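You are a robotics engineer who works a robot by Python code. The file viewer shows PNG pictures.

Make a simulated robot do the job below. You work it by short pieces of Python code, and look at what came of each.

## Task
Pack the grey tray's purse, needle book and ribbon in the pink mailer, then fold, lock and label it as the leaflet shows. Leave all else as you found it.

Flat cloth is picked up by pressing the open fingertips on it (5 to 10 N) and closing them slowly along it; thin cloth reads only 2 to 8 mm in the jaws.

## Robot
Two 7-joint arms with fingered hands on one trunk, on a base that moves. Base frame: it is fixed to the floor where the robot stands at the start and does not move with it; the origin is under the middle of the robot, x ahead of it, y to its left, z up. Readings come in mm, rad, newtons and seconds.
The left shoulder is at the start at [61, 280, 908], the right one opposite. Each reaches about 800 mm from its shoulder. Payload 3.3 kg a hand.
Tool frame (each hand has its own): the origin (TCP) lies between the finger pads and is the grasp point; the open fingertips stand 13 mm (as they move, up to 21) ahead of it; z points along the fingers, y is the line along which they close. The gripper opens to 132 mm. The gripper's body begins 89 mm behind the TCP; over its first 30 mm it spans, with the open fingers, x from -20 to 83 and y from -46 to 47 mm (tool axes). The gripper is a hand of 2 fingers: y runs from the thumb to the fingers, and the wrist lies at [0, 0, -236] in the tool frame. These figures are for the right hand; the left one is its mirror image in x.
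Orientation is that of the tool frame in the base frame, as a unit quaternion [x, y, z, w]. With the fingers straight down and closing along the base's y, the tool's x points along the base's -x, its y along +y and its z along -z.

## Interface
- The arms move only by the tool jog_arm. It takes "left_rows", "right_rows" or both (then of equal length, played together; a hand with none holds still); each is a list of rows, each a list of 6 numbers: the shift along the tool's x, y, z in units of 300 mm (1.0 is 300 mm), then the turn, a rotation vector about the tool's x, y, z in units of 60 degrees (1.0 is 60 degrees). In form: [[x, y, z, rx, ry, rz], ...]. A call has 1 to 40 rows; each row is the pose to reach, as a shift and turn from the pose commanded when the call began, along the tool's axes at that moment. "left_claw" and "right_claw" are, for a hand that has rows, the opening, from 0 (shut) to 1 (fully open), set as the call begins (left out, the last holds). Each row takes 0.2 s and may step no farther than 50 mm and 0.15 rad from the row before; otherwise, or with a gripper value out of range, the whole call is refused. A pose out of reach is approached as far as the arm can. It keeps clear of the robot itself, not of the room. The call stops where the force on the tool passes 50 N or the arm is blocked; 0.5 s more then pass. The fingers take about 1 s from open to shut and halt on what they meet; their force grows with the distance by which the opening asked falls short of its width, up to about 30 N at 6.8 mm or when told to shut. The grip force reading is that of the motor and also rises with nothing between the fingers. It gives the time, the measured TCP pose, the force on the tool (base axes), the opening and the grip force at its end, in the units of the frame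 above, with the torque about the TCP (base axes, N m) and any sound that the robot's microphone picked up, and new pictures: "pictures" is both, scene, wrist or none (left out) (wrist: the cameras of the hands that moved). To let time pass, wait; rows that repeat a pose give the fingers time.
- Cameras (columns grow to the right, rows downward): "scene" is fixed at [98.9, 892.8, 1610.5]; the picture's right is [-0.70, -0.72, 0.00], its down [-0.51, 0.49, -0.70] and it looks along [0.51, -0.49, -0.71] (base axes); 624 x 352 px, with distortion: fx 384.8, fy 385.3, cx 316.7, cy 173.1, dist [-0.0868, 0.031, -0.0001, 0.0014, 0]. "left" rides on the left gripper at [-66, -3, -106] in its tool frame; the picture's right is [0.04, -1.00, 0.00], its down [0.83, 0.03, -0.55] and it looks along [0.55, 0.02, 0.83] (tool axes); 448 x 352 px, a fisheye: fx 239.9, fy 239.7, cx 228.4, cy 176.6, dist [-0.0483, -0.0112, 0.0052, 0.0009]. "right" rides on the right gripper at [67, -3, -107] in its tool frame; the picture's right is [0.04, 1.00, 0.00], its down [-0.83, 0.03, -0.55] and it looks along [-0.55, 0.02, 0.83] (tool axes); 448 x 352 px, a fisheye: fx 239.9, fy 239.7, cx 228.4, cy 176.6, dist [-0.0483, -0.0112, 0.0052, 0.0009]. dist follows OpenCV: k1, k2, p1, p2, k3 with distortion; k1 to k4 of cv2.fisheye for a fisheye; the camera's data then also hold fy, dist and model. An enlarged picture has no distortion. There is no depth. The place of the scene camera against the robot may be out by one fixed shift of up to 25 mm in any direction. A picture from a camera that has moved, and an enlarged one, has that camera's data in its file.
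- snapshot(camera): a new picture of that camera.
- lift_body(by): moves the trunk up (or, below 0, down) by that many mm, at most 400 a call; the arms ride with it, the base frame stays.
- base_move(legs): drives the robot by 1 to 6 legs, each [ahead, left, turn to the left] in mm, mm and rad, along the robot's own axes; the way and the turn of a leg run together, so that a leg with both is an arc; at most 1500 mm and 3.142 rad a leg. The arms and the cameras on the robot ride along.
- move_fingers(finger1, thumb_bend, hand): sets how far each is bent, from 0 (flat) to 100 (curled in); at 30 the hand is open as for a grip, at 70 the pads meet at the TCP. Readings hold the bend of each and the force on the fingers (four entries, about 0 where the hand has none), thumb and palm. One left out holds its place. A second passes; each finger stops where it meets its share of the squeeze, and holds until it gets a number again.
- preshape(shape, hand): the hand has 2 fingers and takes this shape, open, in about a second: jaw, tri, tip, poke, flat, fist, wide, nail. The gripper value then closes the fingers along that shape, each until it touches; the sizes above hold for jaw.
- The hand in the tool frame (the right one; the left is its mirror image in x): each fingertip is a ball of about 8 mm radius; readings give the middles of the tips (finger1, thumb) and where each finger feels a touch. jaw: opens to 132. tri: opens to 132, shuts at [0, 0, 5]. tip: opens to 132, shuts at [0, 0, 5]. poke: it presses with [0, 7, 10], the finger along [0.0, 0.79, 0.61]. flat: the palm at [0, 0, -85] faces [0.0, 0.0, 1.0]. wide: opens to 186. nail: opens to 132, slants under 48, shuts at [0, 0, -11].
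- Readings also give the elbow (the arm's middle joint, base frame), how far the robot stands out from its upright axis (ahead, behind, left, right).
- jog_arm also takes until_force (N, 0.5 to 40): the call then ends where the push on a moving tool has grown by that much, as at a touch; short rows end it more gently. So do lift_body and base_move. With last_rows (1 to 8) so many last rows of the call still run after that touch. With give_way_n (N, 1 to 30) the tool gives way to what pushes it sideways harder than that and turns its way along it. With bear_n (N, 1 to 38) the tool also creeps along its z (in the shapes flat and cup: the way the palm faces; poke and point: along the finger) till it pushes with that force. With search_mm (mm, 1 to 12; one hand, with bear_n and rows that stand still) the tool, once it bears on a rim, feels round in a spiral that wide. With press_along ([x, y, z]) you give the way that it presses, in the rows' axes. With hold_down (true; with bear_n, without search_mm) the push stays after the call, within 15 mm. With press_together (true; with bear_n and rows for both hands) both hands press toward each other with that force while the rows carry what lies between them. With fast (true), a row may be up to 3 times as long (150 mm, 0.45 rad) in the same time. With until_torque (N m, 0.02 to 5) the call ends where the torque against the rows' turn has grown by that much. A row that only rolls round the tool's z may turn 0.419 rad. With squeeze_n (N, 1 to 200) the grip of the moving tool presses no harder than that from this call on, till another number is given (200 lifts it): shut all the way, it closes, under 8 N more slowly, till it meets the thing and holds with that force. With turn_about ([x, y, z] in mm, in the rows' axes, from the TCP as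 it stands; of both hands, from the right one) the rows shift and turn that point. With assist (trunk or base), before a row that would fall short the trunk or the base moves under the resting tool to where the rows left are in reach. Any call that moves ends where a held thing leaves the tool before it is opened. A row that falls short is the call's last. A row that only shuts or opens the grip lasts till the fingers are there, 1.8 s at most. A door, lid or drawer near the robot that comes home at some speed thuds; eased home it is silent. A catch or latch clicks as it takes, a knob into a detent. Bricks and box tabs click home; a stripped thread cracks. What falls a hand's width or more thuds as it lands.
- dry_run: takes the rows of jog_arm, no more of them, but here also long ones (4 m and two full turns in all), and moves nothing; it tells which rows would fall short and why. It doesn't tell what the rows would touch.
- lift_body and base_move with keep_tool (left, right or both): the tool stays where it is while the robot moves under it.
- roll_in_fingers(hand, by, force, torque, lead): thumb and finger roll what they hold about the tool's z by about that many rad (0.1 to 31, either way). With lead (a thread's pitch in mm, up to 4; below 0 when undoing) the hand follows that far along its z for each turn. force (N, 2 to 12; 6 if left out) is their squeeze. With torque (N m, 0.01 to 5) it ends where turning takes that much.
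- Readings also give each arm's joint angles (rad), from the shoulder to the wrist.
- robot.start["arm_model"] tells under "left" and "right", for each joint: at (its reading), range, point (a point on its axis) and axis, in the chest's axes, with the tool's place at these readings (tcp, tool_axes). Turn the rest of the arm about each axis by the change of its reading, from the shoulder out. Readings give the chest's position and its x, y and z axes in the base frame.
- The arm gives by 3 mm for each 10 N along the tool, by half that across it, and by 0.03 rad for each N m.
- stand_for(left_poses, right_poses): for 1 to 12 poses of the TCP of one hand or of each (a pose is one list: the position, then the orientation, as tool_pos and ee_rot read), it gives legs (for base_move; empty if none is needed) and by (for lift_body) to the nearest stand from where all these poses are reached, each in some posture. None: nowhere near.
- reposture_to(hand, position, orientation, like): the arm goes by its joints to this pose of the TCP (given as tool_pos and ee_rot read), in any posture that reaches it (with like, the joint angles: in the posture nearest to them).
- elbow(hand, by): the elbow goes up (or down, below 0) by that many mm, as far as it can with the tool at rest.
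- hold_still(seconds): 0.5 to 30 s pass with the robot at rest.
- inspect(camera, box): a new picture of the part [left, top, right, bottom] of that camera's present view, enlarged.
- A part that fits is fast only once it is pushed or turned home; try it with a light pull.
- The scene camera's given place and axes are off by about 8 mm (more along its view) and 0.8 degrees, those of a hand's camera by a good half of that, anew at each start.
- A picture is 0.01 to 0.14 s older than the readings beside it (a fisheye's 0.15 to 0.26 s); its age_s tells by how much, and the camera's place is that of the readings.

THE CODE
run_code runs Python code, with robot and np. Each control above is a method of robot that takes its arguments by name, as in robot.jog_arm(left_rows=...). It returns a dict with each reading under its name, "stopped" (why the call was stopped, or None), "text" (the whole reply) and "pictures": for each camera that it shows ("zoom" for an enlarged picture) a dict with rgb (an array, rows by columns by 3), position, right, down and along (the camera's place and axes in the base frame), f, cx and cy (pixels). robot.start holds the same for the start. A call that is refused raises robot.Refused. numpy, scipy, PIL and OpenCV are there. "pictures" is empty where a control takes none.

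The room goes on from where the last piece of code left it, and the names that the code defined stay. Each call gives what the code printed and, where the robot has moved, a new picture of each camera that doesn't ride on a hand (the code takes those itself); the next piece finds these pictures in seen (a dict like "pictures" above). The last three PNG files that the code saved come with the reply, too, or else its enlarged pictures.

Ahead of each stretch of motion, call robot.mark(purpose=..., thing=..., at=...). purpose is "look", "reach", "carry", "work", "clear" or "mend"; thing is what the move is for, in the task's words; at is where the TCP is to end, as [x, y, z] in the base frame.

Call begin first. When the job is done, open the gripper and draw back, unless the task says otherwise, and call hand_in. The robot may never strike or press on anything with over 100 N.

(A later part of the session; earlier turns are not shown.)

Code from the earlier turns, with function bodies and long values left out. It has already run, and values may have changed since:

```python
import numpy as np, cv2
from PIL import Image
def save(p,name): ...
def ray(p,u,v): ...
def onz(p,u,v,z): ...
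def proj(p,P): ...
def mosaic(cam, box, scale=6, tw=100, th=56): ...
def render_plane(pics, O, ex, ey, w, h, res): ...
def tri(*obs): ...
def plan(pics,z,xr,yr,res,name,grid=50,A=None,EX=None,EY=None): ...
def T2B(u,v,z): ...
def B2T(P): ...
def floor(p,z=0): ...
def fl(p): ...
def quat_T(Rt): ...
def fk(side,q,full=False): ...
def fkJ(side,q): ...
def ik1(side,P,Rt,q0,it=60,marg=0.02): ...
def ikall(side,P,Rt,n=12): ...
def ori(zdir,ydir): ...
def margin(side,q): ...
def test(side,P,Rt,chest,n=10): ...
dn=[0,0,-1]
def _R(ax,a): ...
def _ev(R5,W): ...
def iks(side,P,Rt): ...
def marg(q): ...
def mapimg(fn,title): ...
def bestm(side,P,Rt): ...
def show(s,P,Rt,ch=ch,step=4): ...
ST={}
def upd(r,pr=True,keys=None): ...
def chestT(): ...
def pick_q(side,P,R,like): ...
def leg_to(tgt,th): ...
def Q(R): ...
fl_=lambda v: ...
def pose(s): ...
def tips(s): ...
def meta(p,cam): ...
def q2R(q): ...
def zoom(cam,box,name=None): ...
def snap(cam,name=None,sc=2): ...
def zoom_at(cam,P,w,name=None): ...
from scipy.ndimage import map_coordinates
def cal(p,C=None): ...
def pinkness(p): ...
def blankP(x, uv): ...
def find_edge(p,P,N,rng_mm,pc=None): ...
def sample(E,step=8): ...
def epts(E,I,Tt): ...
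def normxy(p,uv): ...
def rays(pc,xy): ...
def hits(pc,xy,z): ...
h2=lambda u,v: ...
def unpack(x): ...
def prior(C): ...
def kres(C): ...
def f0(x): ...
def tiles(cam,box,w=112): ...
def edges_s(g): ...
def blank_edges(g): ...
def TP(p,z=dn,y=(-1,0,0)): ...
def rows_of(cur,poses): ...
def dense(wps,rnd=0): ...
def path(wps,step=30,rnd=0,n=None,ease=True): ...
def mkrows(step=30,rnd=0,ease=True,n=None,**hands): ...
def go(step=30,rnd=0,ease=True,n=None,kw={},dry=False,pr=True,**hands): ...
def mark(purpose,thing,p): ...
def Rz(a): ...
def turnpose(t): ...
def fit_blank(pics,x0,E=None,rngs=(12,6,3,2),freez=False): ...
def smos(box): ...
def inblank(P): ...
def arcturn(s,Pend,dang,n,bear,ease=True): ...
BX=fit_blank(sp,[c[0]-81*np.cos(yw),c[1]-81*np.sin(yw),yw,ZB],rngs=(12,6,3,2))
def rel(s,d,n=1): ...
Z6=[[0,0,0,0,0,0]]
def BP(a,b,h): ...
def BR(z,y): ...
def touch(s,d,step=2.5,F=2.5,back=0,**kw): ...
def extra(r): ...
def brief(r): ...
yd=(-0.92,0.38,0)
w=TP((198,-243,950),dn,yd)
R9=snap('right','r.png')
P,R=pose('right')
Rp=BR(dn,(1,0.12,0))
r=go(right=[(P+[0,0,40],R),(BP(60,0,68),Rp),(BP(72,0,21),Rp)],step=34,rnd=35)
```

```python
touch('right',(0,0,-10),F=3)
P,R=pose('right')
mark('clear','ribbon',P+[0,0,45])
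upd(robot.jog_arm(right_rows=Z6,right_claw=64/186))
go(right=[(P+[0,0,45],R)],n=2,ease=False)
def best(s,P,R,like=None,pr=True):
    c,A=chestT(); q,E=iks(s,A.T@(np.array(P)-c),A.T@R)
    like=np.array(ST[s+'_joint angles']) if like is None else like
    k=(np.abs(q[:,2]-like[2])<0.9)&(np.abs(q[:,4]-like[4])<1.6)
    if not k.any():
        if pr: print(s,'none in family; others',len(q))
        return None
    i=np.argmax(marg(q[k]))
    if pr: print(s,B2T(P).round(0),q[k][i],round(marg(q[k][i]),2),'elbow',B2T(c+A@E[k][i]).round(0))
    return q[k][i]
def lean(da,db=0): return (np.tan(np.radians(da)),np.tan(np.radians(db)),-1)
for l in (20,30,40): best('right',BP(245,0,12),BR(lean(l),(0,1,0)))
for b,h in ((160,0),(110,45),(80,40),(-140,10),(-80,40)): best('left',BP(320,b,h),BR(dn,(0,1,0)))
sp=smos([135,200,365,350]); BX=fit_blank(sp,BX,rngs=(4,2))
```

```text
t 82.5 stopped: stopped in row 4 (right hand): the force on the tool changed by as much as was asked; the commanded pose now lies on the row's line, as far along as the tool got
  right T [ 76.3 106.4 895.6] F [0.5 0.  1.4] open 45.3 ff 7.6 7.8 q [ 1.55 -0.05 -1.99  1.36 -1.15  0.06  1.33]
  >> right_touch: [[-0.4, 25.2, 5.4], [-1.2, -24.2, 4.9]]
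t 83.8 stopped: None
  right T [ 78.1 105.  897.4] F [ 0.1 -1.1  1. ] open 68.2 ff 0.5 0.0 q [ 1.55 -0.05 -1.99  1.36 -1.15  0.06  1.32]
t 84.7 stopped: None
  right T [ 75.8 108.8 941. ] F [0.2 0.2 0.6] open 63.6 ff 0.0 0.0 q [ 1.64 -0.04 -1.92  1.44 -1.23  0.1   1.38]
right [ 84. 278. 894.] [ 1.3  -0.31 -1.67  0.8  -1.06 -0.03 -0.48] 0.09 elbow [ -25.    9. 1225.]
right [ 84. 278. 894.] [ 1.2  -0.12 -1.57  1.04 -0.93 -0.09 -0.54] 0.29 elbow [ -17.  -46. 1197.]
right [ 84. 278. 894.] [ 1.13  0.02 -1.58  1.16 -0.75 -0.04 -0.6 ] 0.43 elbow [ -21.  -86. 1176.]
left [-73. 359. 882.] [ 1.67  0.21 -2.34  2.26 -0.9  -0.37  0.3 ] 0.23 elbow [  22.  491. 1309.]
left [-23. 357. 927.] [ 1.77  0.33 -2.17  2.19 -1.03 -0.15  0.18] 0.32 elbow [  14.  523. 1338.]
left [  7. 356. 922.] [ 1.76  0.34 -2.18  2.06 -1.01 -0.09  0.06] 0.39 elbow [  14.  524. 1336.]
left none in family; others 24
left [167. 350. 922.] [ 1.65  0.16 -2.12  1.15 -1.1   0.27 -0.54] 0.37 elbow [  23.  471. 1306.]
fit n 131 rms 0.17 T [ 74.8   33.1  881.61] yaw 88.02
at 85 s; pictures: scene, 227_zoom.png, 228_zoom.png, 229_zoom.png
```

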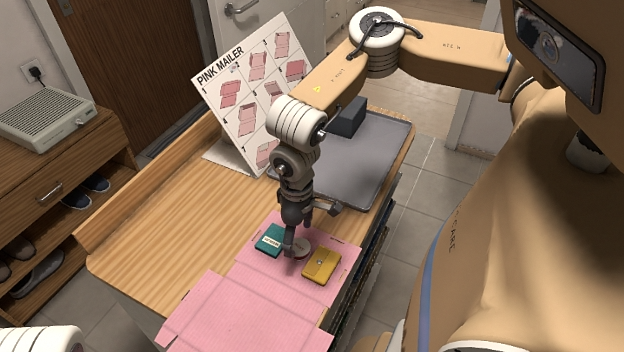

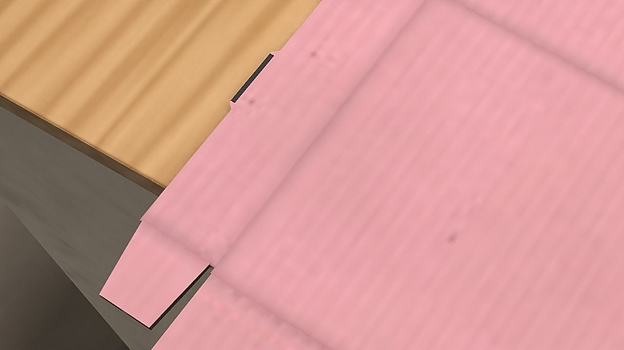

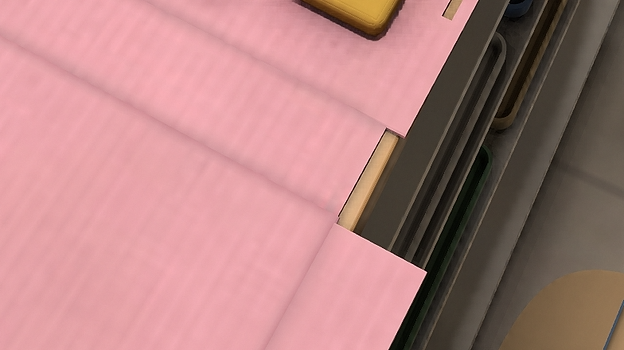

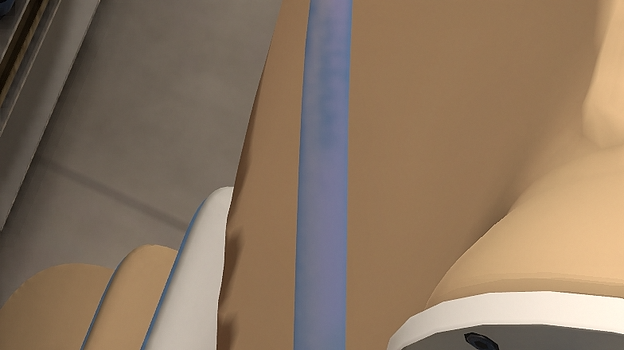

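```python
ACTIVE=['left','right']
Rh=BR(lean(32),(0,1,0)); Ph=BP(245,0,8)-Rh[:,2]*5
Rl=BR(dn,(0,1,0)); wl=(BP(322,172,55),Rl)
mark('reach','pink mailer side wall',wl)
r=upd(robot.preshape(shape='poke',hand='left')); print(r['left_fingertips'],r['left_bend'])
r=go(left=[(BP(420,110,110),Rl),wl],right=[(BP(170,0,70),BR(lean(15),(0.6,0.8,0))),(Ph+[0,0,8],Rh)],step=30,rnd=30,kw=dict(right_claw=60/186))
L4=snap('left','l.png'); R4=snap('right','r.png')
```

```text
t 86.3 stopped: None
  left T [  81.3  547.3 1009.4] F [-0.7 -0.5 -1.2] open 0.0 ff 0.0 0.0 q [ 2.08  0.88 -2.27  1.87 -1.19  0.21 -0.65]
  right T [ 75.8 108.8 940.6] F [0.2 0.5 0.8] open 63.6 ff 0.0 0.0 q [ 1.64 -0.04 -1.92  1.44 -1.23  0.1   1.38]
[[-0.5, 9.6, -30.6], [-0.6, -0.4, 5.9]] [81.0, 87.0]
t 89.9 stopped: None
  left T [-85.8 359.8 936.7] F [-0.3  0.4  0.5] open 0.0 ff 0.1 0.1 q [ 1.75  0.26 -2.14  2.47 -1.1  -0.29  0.51]
  right T [ 82.8 273.7 904.4] F [-0.3 -0.2 -0.5] open 60.0 ff 0.0 0.1 q [ 1.5  -0.13 -2.13  1.26 -0.46  0.14 -0.07]
at 90 s; pictures: scene, l.png, r.png
```

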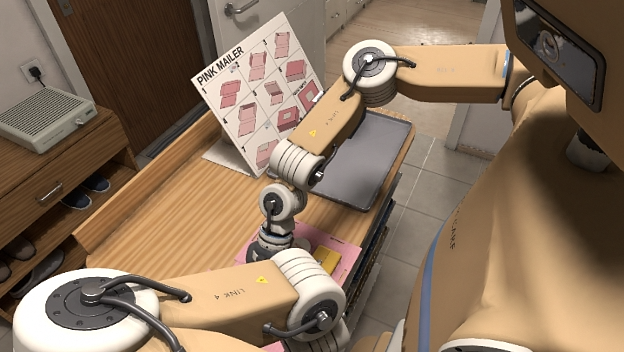

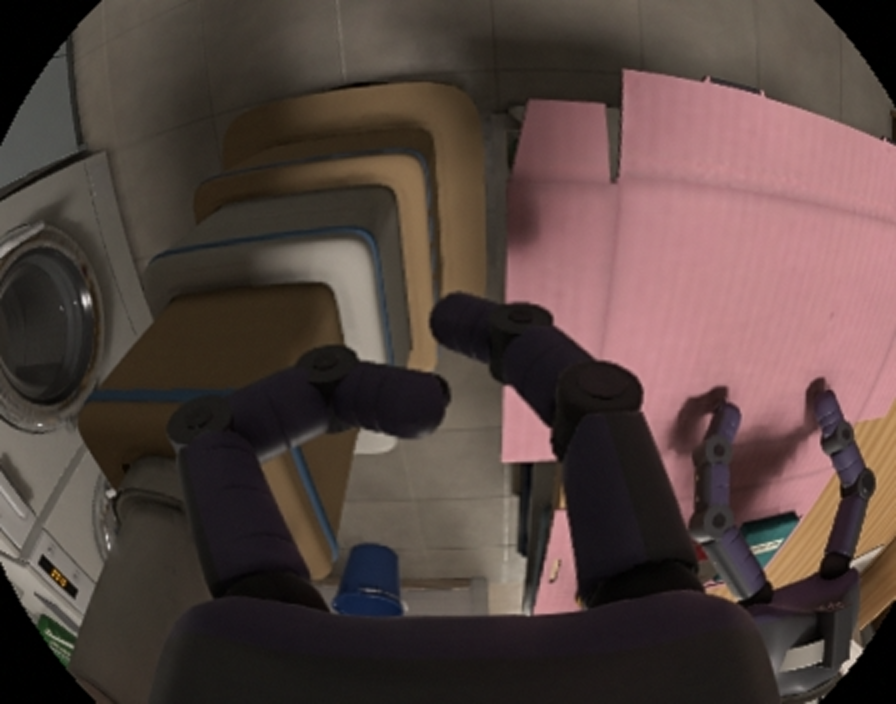

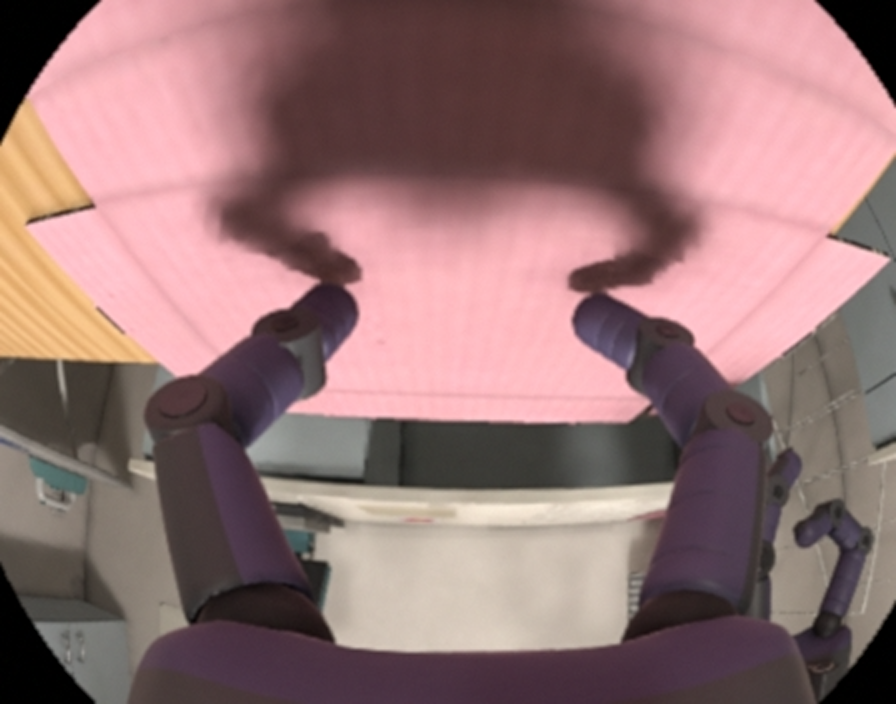

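```python
r=upd(robot.move_fingers(finger1=70,thumb_bend=0,hand='left')); print(r['left_fingertips'],r['left_bend'])
mark('work','pink mailer',Ph)
P,R=pose('right'); dn_t=fl_(R.T@[0,0,-1])
rows=rel('right',(0,0,-6),2); rows+= [rows[-1]]*3
r=upd(robot.jog_arm(right_rows=rows,bear_n=12,press_along=dn_t,hold_down=True)); extra(r)
print([inblank(t) for t in tips('right')],[inblank(t) for t in tips('left')])
L4=snap('left','l.png'); R4=snap('right','r.png')
```

```text
t 91.1 stopped: None
  left T [-85.6 359.8 936.8] F [ 0.7 -0.1  0. ] open 78.0 ff 0.0 0.0 q [ 1.75  0.26 -2.14  2.47 -1.1  -0.29  0.51]
  right T [ 82.9 273.5 904.5] F [-0.5 -0.5  0.4] open 60.0 ff 0.0 0.1 q [ 1.5  -0.13 -2.13  1.26 -0.46  0.14 -0.07]
[[0.1, -0.3, -4.1], [-0.4, -94.4, -7.2]] [76.0, 17.0]
t 92.6 stopped: None
  left T [-85.8 359.2 936.8] F [ 0.2 -0.2 -0.1] open 95.7 ff 0.0 0.1 q [ 1.75  0.26 -2.14  2.46 -1.1  -0.29  0.5 ]
  right T [ 81.3 274.2 897.2] F [ 0.2 -0.8 14.2] open 59.3 ff 8.9 5.1 q [ 1.48 -0.13 -2.14  1.23 -0.45  0.15 -0.08]
  >> left_mean force: [0.17, -0.02, 0.15]
  >> right_mean force: [0.09, -1.74, 16.2]
  >> right_still pressing with: 12
  >> right_touch: [[4.7, 37.5, 14.2], [4.7, -42.8, 13.5]]
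[array([243.17,  39.1 ,  11.38]), array([244.09, -36.7 ,  12.17])] [array([320.01, 179.58,  50.2 ]), array([320.34,  70.05,  66.62])]
at 93 s; pictures: scene, l.png, r.png
```

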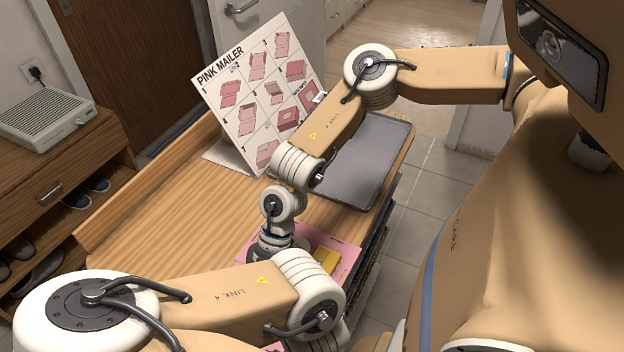

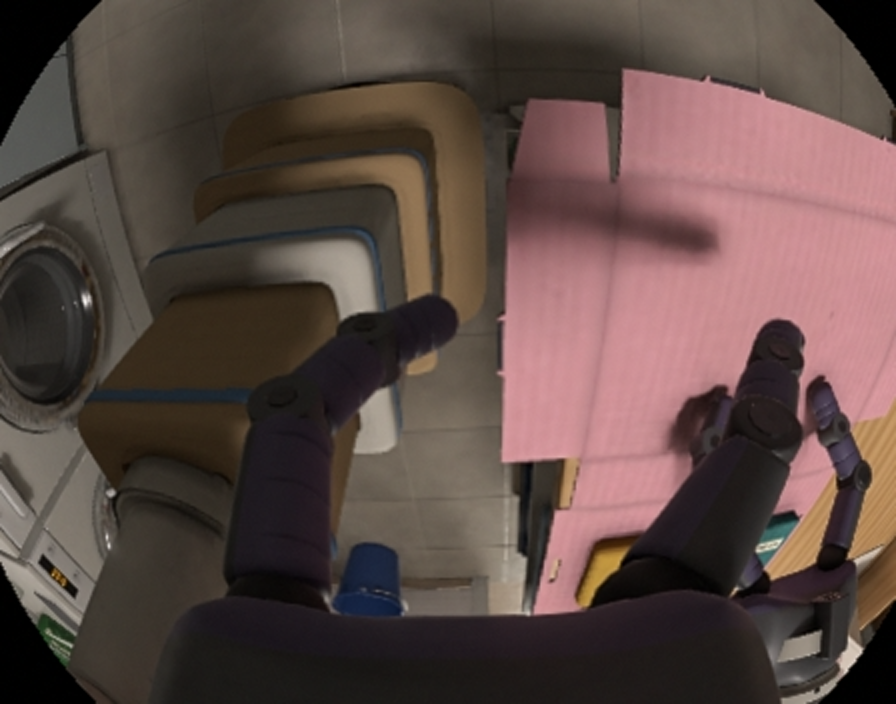

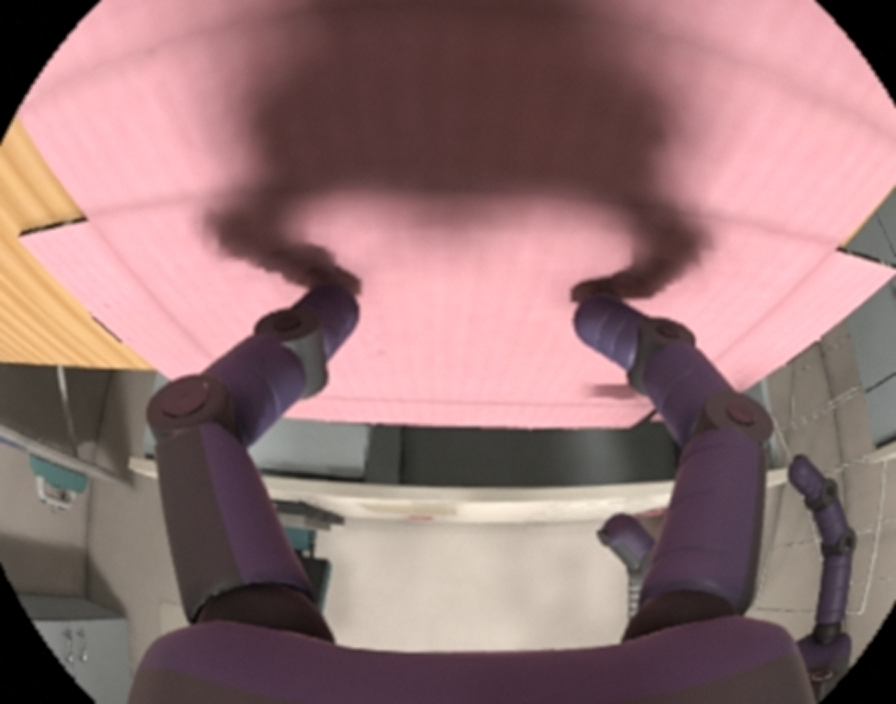

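```python
print(ST['left_fingertips'])
tipL=np.array(ST['left_fingertips'][0],float)
def at_tip(Pt,R,tip): return (Pt-R@tip,R)
CB=110.4; CH=-0.6
def arc_bh(phi,r=36,off=9.3):
    f=np.radians(phi); return CB+r*np.cos(f)+off*np.sin(f),CH+r*np.sin(f)-off*np.cos(f)
def nearpose(phi,r=36,a=322,ln=None):
    b,h=arc_bh(phi,r); ln=6*max(0,1-phi/60) if ln is None else ln
    return at_tip(BP(a,b,h),BR(lean(0,-ln),(0,1,0)),tipL)
R6d=BR(lean(0,-6),(0,1,0))
w0=[at_tip(BP(322,171,5),R6d,tipL),at_tip(BP(322,165,-11),R6d,tipL),at_tip(BP(322,152,-11),R6d,tipL)]
mark('reach','pink mailer side wall',w0[-1])
r=go(left=w0,step=14,rnd=8)
if r:
    print([inblank(t) for t in tips('left')])
    mark('work','pink mailer side wall',nearpose(100))
    r=go(left=[nearpose(p) for p in range(10,101,10)],step=7)
    print([inblank(t) for t in tips('left')],r['left_torque'])
L4=snap('left','l.png'); R4=snap('right','r.png')
```

```text
[[0.4, 7.8, 5.0], [0.1, -101.7, -11.6]]
t 94.6 stopped: None
  left T [-59.9 362.6 876.2] F [-1.  -0.5 -0.6] open 95.7 ff 0.2 0.0 q [ 1.52  0.28 -2.2   2.29 -1.14 -0.55  0.36]
  right T [ 81.8 274.2 896.9] F [ 0.9 -0.8  9.7] open 60.1 ff 7.8 2.7 q [ 1.48 -0.13 -2.13  1.24 -0.45  0.15 -0.08]
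  >> right_still pressing with: 12
  >> right_touch: [[4.9, 39.3, 14.0], [5.0, -42.2, 14.5]]
[array([324.24, 153.19, -11.25]), array([324.36,  46.21,  17.4 ])]
t 97.2 stopped: None
  left T [-18.6 357.7 922. ] F [-2.6 -0.  -0.9] open 95.8 ff 2.7 0.1 q [ 1.68  0.38 -2.07  2.18 -1.13 -0.17  0.16]
  right T [ 83.1 274.2 898.1] F [ 0.4 -1.4 11.9] open 59.6 ff 9.3 3.0 q [ 1.48 -0.13 -2.13  1.23 -0.45  0.15 -0.08]
  >> left_touch: [[0.0, 2.7, 5.4], -]
  >> right_still pressing with: 12
  >> right_touch: [[5.4, 37.7, 13.8], [4.8, -43.3, 15.0]]
[array([320.73, 113.52,  35.4 ]), array([321.66,   4.19,  51.32])] [0.0, 0.02, 0.0]
at 97 s; pictures: scene, l.png, r.png
```

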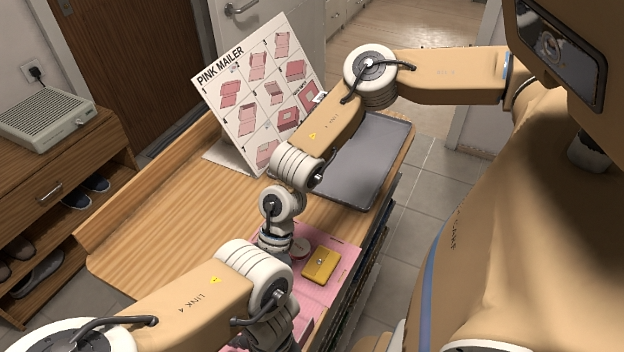

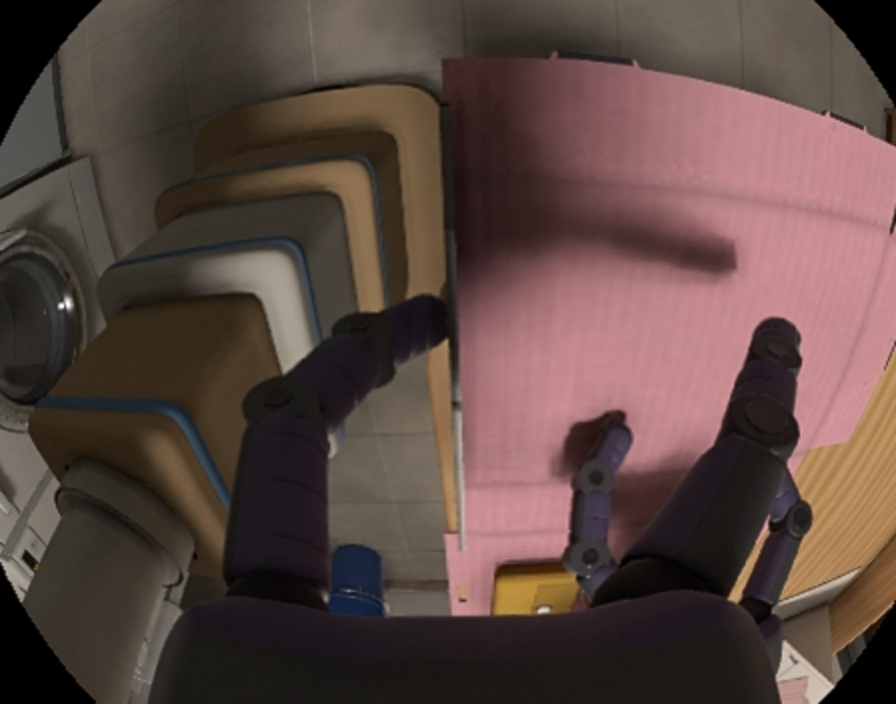

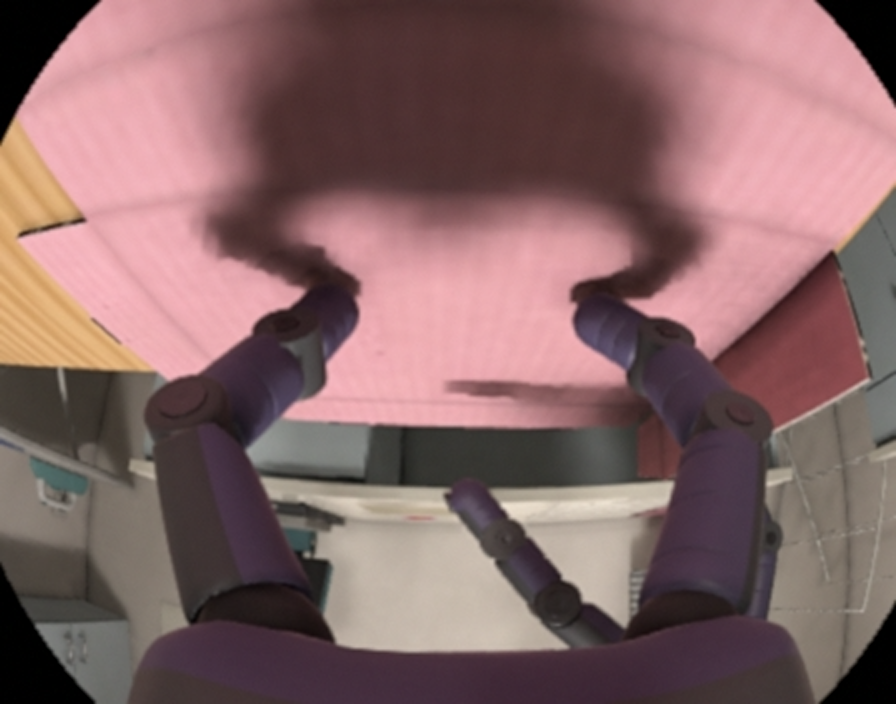

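```python
def EA(): return np.array([np.cos(BX[2]),np.sin(BX[2]),0])
def EB(): return np.array([-np.sin(BX[2]),np.cos(BX[2]),0])
UP=np.array([0,0,1.])
def section(pics,a,b0,b1,h0,h1,res=8,name=None,gam=0.7):
    # view of the plane a=const: right = +b, up = +h
    im=render_plane([cal(p) for p in pics],BP(a,b0,h1),EB(),-UP,b1-b0,h1-h0,res); im=(255*(im/255.)**gam).astype('uint8').copy()
    for b in range(int(np.ceil(b0/10)*10),int(b1),10):
        u=int(round((b-b0)*res)); cv2.line(im,(u,0),(u,6),(0,255,255),1); cv2.putText(im,str(b),(u-10,18),0,.4,(255,255,0),1)
        for h in range(int(np.ceil(h0/10)*10),int(h1),10): cv2.circle(im,(u,int(round((h1-h)*res))),1,(0,255,255),-1)
    for h in range(int(np.ceil(h0/10)*10),int(h1),10): cv2.putText(im,str(h),(0,int((h1-h)*res)+4),0,.4,(255,255,0),1)
    if name: Image.fromarray(im).save(name)
    return im
zs=[zoom('right',[365,110,448,205])]
section(zs,207.5,80,150,-10,55,10,'a.png');
save(zs[0],'b.png')
```

```text
at 97 s; pictures: a.png, b.png
```

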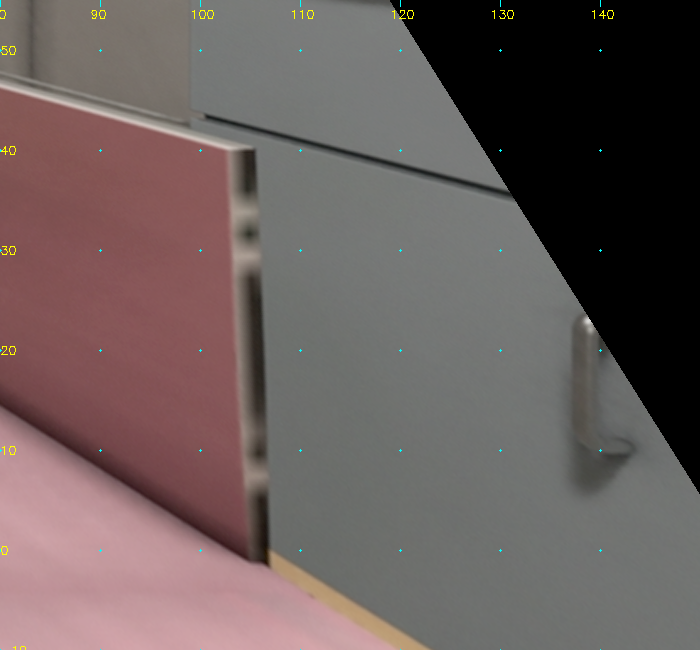

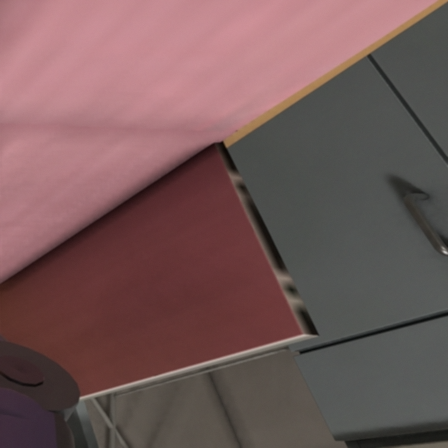

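```python
mark('work','pink mailer side wall',nearpose(60))
r=go(left=[nearpose(80),nearpose(62)],step=8)
print([inblank(t) for t in tips('left')])
L4=snap('left','l.png')
zs=[zoom('right',[365,110,448,205])]
section(zs,211,90,160,-10,55,10,'a.png');
```

```text
t 99.4 stopped: None
  left T [-41.1 360.1 913.5] F [-2.3  0.7  0.4] open 89.8 ff 1.5 0.0 q [ 1.65  0.36 -2.09  2.25 -1.14 -0.25  0.23]
  right T [ 83.4 274.2 898.1] F [ 1.4 -1.1 11.7] open 60.1 ff 9.3 3.0 q [ 1.48 -0.13 -2.13  1.23 -0.45  0.15 -0.08]
  >> left_touch: [[-0.2, -2.7, -0.3], -]
  >> right_still pressing with: 12
  >> right_touch: [[5.5, 37.7, 15.0], [5.1, -43.0, 13.8]]
[array([323.42, 131.26,  29.29]), array([323.54,  26.94,  43.82])]
at 99 s; pictures: scene, l.png, a.png
```

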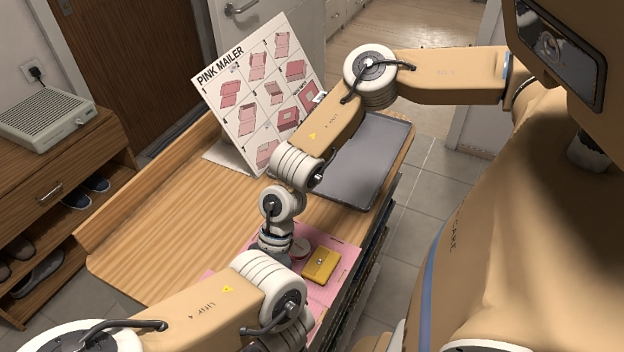

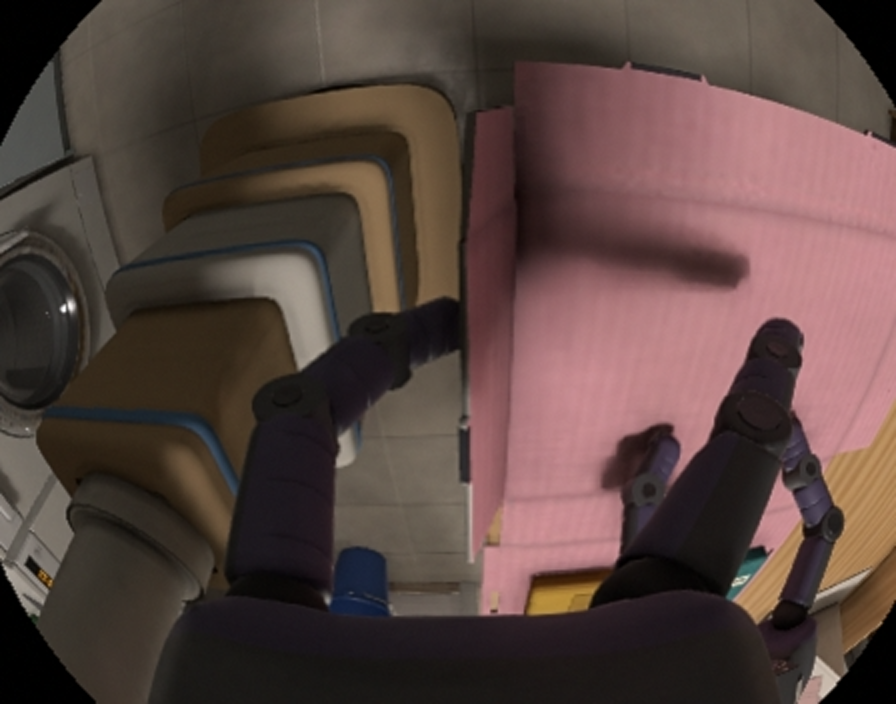

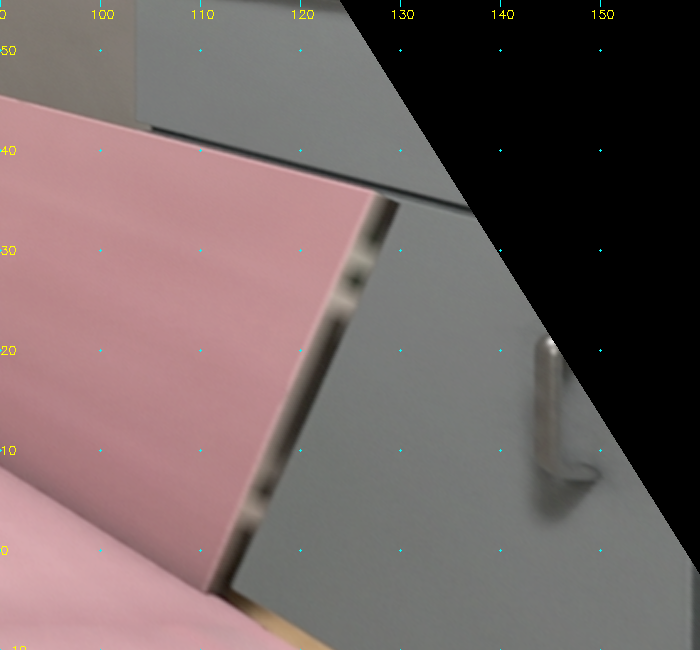

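```python
print(ST['left_fingertips'],ST['left_bend'])
mark('work','pink mailer side wall',nearpose(35))
r=go(left=[nearpose(48),nearpose(35)],step=8)
print([inblank(t) for t in tips('left')],ST['left_fingertips'],ST['left_bend'])
L4=snap('left','l.png')
zs=[zoom('right',[365,100,448,205])]
section(zs,210,90,160,-10,55,10,'a.png');
```

```text
[[-0.6, 4.2, 2.6], [-0.4, -100.1, -12.1]] [72.0, 30.0]
t 101.0 stopped: None
  left T [-51.6 360.5 899.9] F [-0.1  0.4 -0.5] open 89.2 ff 0.0 0.0 q [ 1.6   0.32 -2.12  2.28 -1.16 -0.37  0.31]
  right T [ 84.8 274.4 897.5] F [ 1.3 -1.5 12.5] open 60.1 ff 9.1 3.2 q [ 1.48 -0.13 -2.13  1.23 -0.45  0.15 -0.08]
  >> right_still pressing with: 12
  >> right_touch: [[4.8, 39.2, 13.9], [5.1, -42.2, 14.2]]
[array([323.27, 139.74,  15.79]), array([322.89,  37.6 ,  35.26])] [[-0.4, 2.2, 2.4], [-0.6, -100.7, -12.5]] [73.0, 18.0]
at 101 s; pictures: scene, l.png, a.png
```

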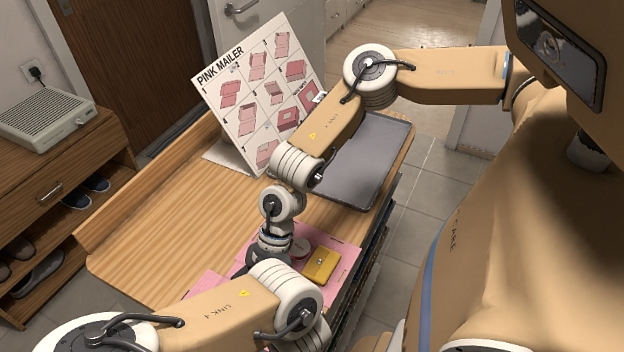

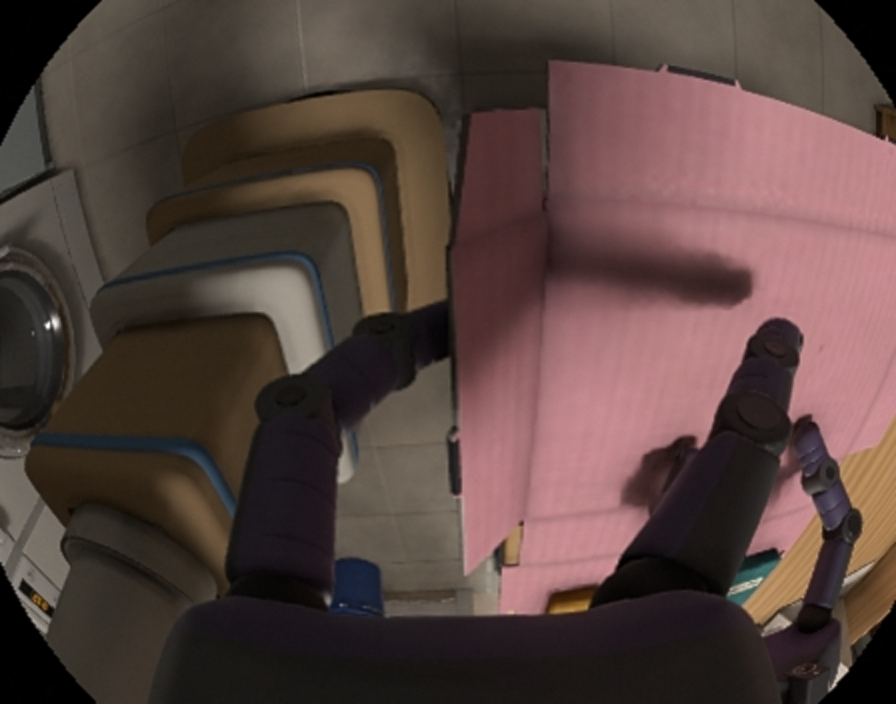

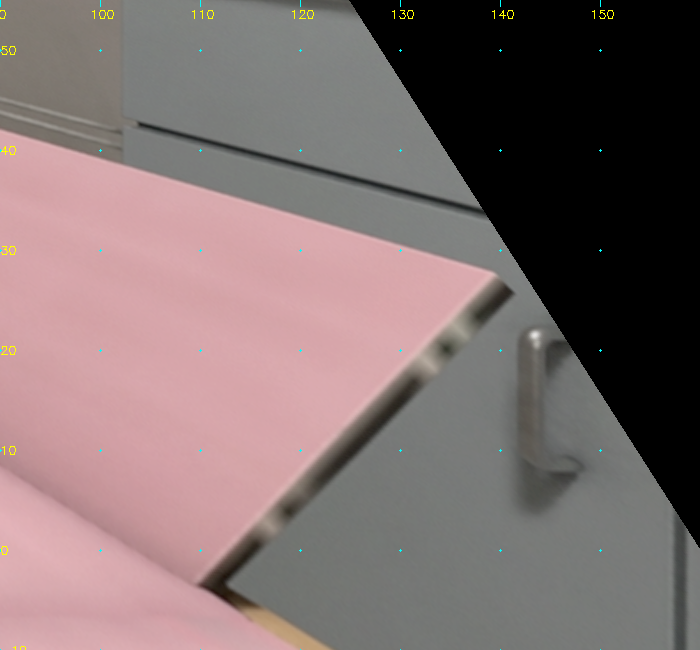

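```python
tipL=np.array(ST['left_fingertips'][0],float)
mark('work','pink mailer side wall',nearpose(133))
r=go(left=[nearpose(p) for p in list(range(45,130,10))+[133]],step=8)
print([inblank(t) for t in tips('left')],ST['left_fingertips'],ST['left_bend'])
L4=snap('left','l.png')
zs=[zoom('right',[350,105,440,205])]
section(zs,210,65,135,-10,55,10,'a.png');
```

```text
t 103.5 stopped: None
  left T [ -6.7 359.  917.9] F [-3.6  0.3 -0.1] open 93.6 ff 3.1 0.1 q [ 1.66  0.38 -2.09  2.1  -1.1  -0.17  0.08]
  right T [ 83.9 274.8 897.9] F [ 1.5 -2.1 12.9] open 60.1 ff 9.4 2.9 q [ 1.47 -0.14 -2.14  1.22 -0.45  0.15 -0.09]
  >> left_touch: [[1.5, 2.4, 9.9], -]
  >> right_still pressing with: 12
  >> right_touch: [[5.2, 38.5, 13.8], [5.1, -43.2, 13.9]]
[array([323.33,  98.75,  31.89]), array([323.67,  -8.06,  48.74])] [[-0.5, 6.1, 4.4], [-0.6, -100.7, -12.5]] [71.0, 19.0]
at 104 s; pictures: scene, l.png, a.png
```

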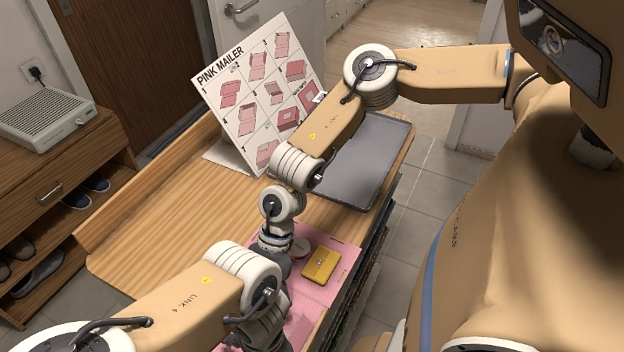

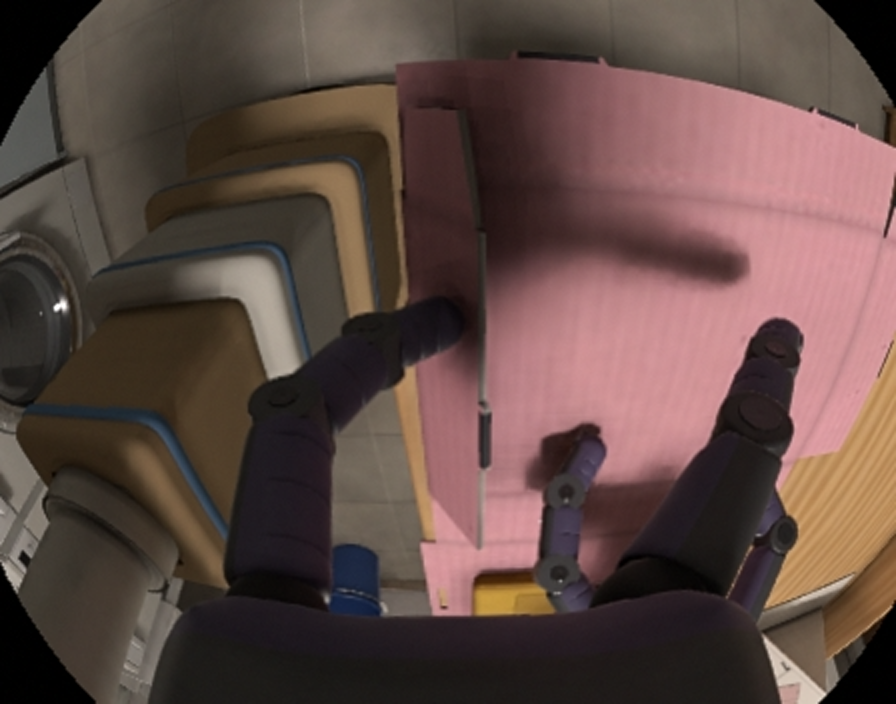

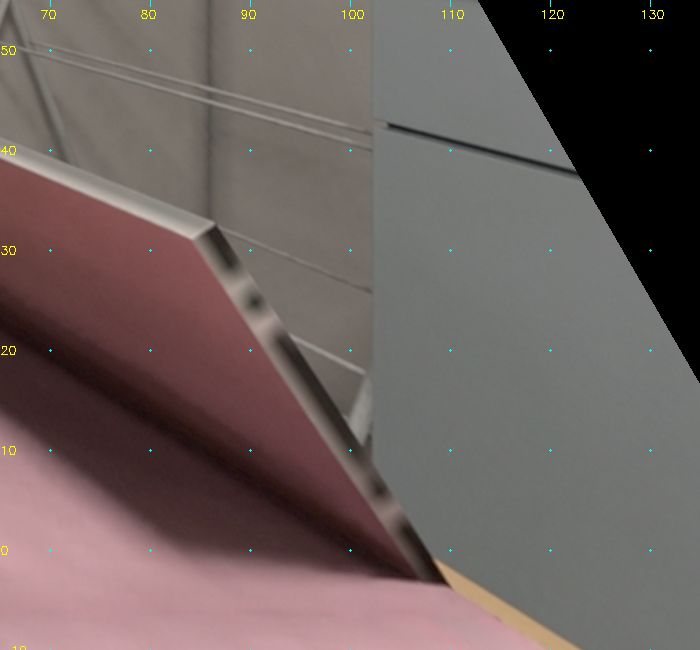

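```python
def wall_angle(pics,sgn,phi0,a=210,name=None,r0=8,r1=38):
    b0,b1=(60,160) if sgn>0 else (-160,-60); res=10
    im=render_plane([cal(p) for p in pics],BP(a,b0,55),EB(),-UP,b1-b0,70,res).astype(float)
    red=(im[...,0]-im[...,1])/(im.sum(2)/3+10)
    c=np.array([sgn*110.,-3.]); phi=np.radians(phi0)
    for rg_ in (9,4,2.5):
        d=np.array([sgn*np.cos(phi),np.sin(phi)]); n=np.array([sgn*np.sin(phi),-np.cos(phi)]); pts=[]
        for r in np.arange(r0,r1,1.):
            t=np.linspace(-rg_,rg_,101); X=c+r*d+t[:,None]*n
            v=map_coordinates(red,[(55-X[:,1])*res,(X[:,0]-b0)*res],order=1); a0=np.median(v[:12])
            if a0<0.18: continue
            k=np.argmax(v<a0*0.62)
            if k>3: pts.append(X[k])
        pts=np.array(pts)
        for _ in range(3):
            m=pts.mean(0); dd=np.linalg.svd(pts-m)[2][0]; e=np.abs((pts-m)@np.array([-dd[1],dd[0]])); pts=pts[e<=max(0.12,np.percentile(e,80))]
        dd*=np.sign(dd@d); phi=np.arctan2(dd[1],sgn*dd[0]); c=m+dd*((c-m)@dd)
    if name:
        o=im.astype('uint8').copy()
        for p in pts: cv2.circle(o,(int((p[0]-b0)*res),int((55-p[1])*res)),2,(0,255,0),-1)
        Image.fromarray(o).save(name)
    print('wall',round(float(np.degrees(phi)),2),'n',len(pts),'foot',c); return np.degrees(phi)
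wall_angle(zs,1,123)
def about_crease(s,dphi,sgn,n=3,ti=0):
    P,R=pose(s); t=inblank(tips(s)[ti]); x=np.array([sgn*t[1]-CB,t[2]-CH]); out=[]
    for f in np.radians(dphi)*np.arange(1,n+1)/n:
        y=np.array([[np.cos(f),-np.sin(f)],[np.sin(f),np.cos(f)]])@x-x; out.append((P+EB()*sgn*y[0]+UP*y[1],R))
    return out
r=go(left=about_crease('left',11,1),n=3,ease=False)
print([inblank(t) for t in tips('left')],ST['left_fingertips'])
zs=[zoom('right',[340,105,430,205])]; wall_angle(zs,1,134,name='a.png')
```

```text
wall 123.88 n 30 foot [107.82  -4.46]
t 104.7 stopped: None
  left T [  0.7 358.7 914.9] F [-3.7  0.3  1.4] open 94.1 ff 3.6 0.0 q [ 1.66  0.38 -2.09  2.07 -1.1  -0.16  0.06]
  right T [ 84.3 274.6 898.1] F [ 3.2 -1.2 12. ] open 60.1 ff 7.1 6.1 q [ 1.47 -0.14 -2.14  1.22 -0.45  0.15 -0.09]
  >> left_touch: [[0.1, 5.3, 13.4], -]
  >> right_still pressing with: 12
  >> right_touch: [[4.9, 38.6, 14.5], [4.9, -42.1, 14.1]]
[array([322.33,  92.72,  29.1 ]), array([323.5 , -15.42,  45.58])] [[0.5, 7.4, 4.2], [-0.6, -100.7, -12.5]]
wall 137.1 n 26 foot [108.05  -5.13]
at 105 s; pictures: scene, a.png
```

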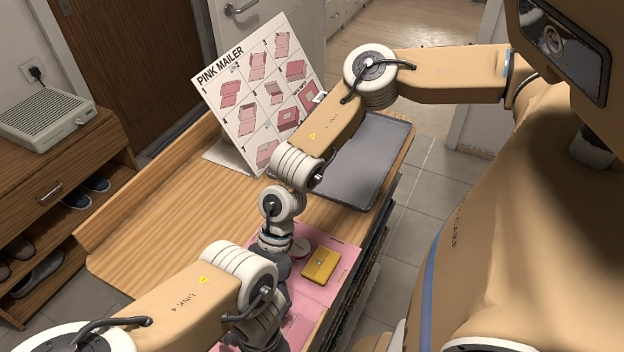

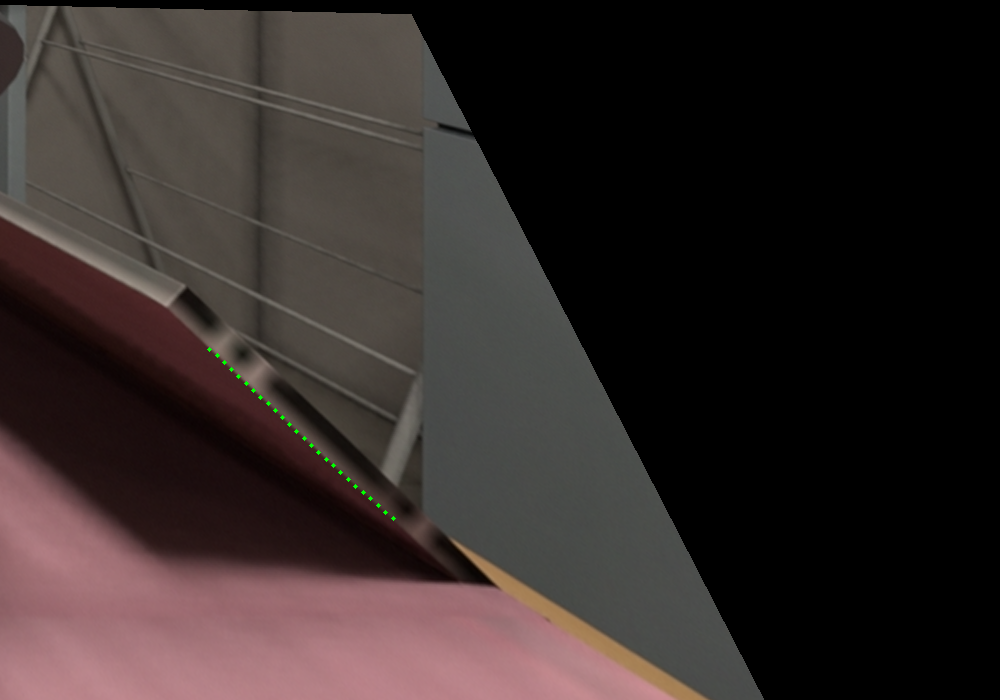

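```python
tipL=np.array(ST['left_fingertips'][0],float)
mark('clear','pink mailer side wall',nearpose(70,r=40))
r=go(left=[nearpose(p,r=r_) for p,r_ in ((115,35),(100,36),(85,38),(70,42))],step=9)
print([inblank(t) for t in tips('left')],ST['left_fingertips'])
zs=[zoom('right',[360,105,448,205])]; wall_angle(zs,1,90,name='a.png')
L4=snap('left','l.png')
```

```text
t 106.6 stopped: None
  left T [-39.8 358.3 921.2] F [ 0.2  0.2 -0.5] open 89.5 ff 0.2 0.1 q [ 1.66  0.36 -2.08  2.25 -1.14 -0.24  0.24]
  right T [ 84.1 274.7 898. ] F [ 1.9 -0.6 13. ] open 60.1 ff 9.1 4.0 q [ 1.47 -0.14 -2.14  1.22 -0.45  0.15 -0.09]
  >> right_still pressing with: 12
  >> right_touch: [[5.5, 39.8, 14.1], [5.3, -41.5, 14.2]]
[array([321.34, 127.73,  37.88]), array([320.59,  23.34,  51.67])] [[-0.3, 2.0, 1.7], [0.7, -102.4, -12.0]]
wall 77.03 n 30 foot [111.14  -3.26]
at 107 s; pictures: scene, a.png, l.png
```

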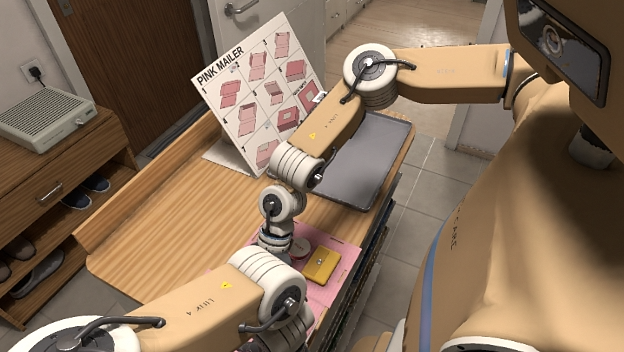

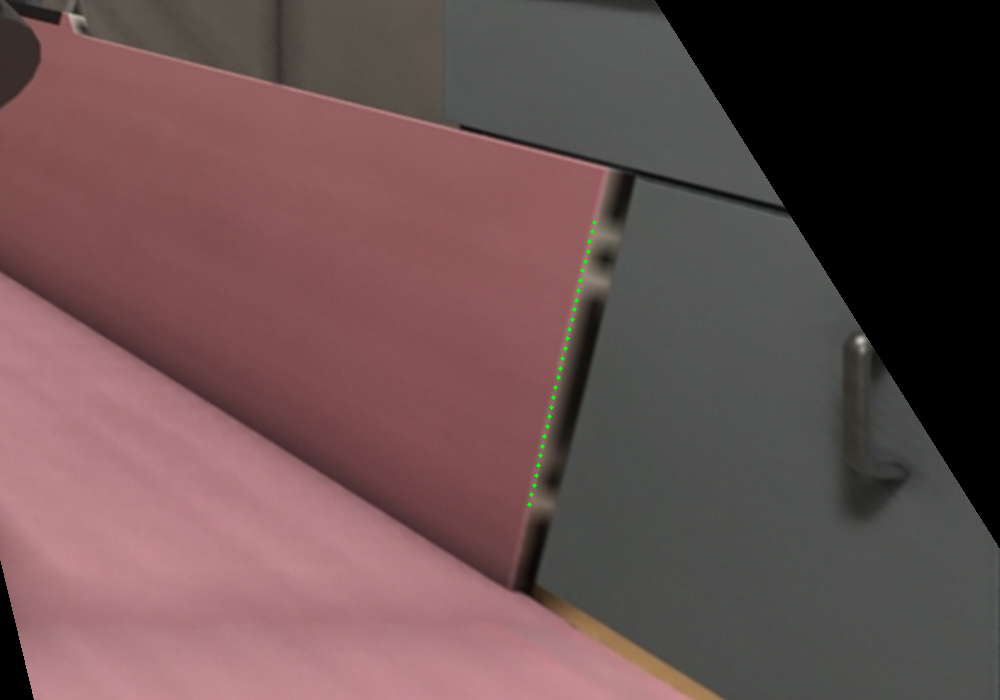

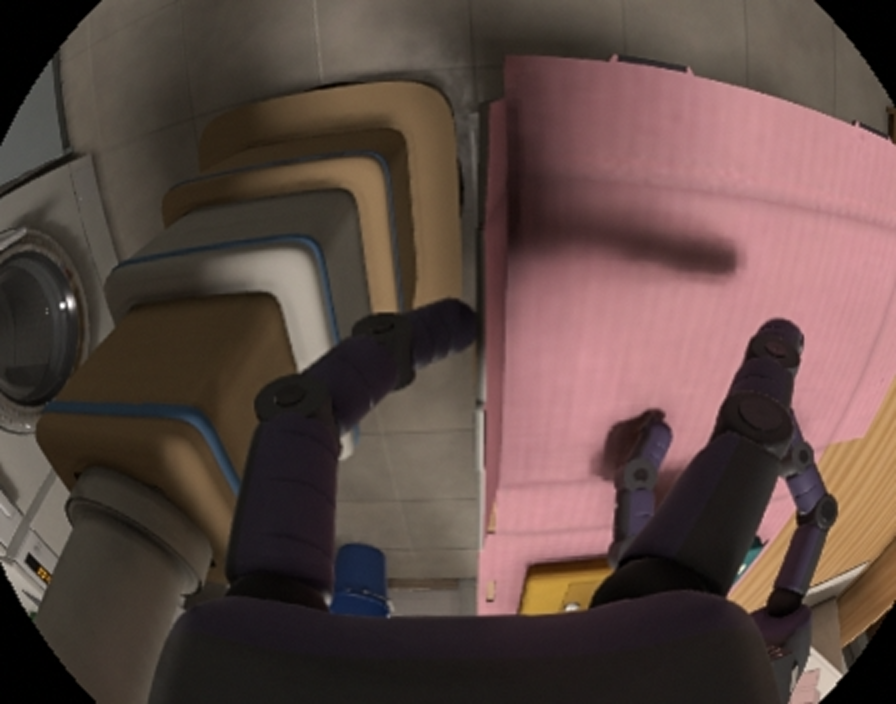

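```python
tipL=np.array([0,7.5,4.5])
mark('work','pink mailer side wall',nearpose(150))
r=go(left=[nearpose(p,r=35) for p in list(range(85,146,10))+[148]],step=9)
print([inblank(t) for t in tips('left')],ST['left_fingertips'])
zs=[zoom('right',[330,105,425,205])]; wall_angle(zs,1,150,name='a.png',r0=14)
```

```text
t 108.6 stopped: None
  left T [  6.8 356.1 915.5] F [-6.5  1.4  9.4] open 95.8 ff 11.9 0.0 q [ 1.65  0.37 -2.07  2.04 -1.12 -0.14  0.04]
  right T [ 83.5 274.9 897.5] F [ 2.  -2.  12.8] open 60.3 ff 10.0 2.9 q [ 1.46 -0.14 -2.14  1.21 -0.45  0.15 -0.09]
  >> left_touch: [[1.2, 6.4, 12.3], -]
  >> right_still pressing with: 12
  >> right_touch: [[5.0, 38.5, 14.3], [4.8, -43.5, 14.0]]
[array([321.17,  86.85,  30.72]), array([320.39, -21.91,  45.83])] [[-0.7, 7.7, 3.2], [0.2, -101.0, -12.3]]
wall 141.42 n 24 foot [108.84  -4.46]
at 109 s; pictures: scene, a.png
```

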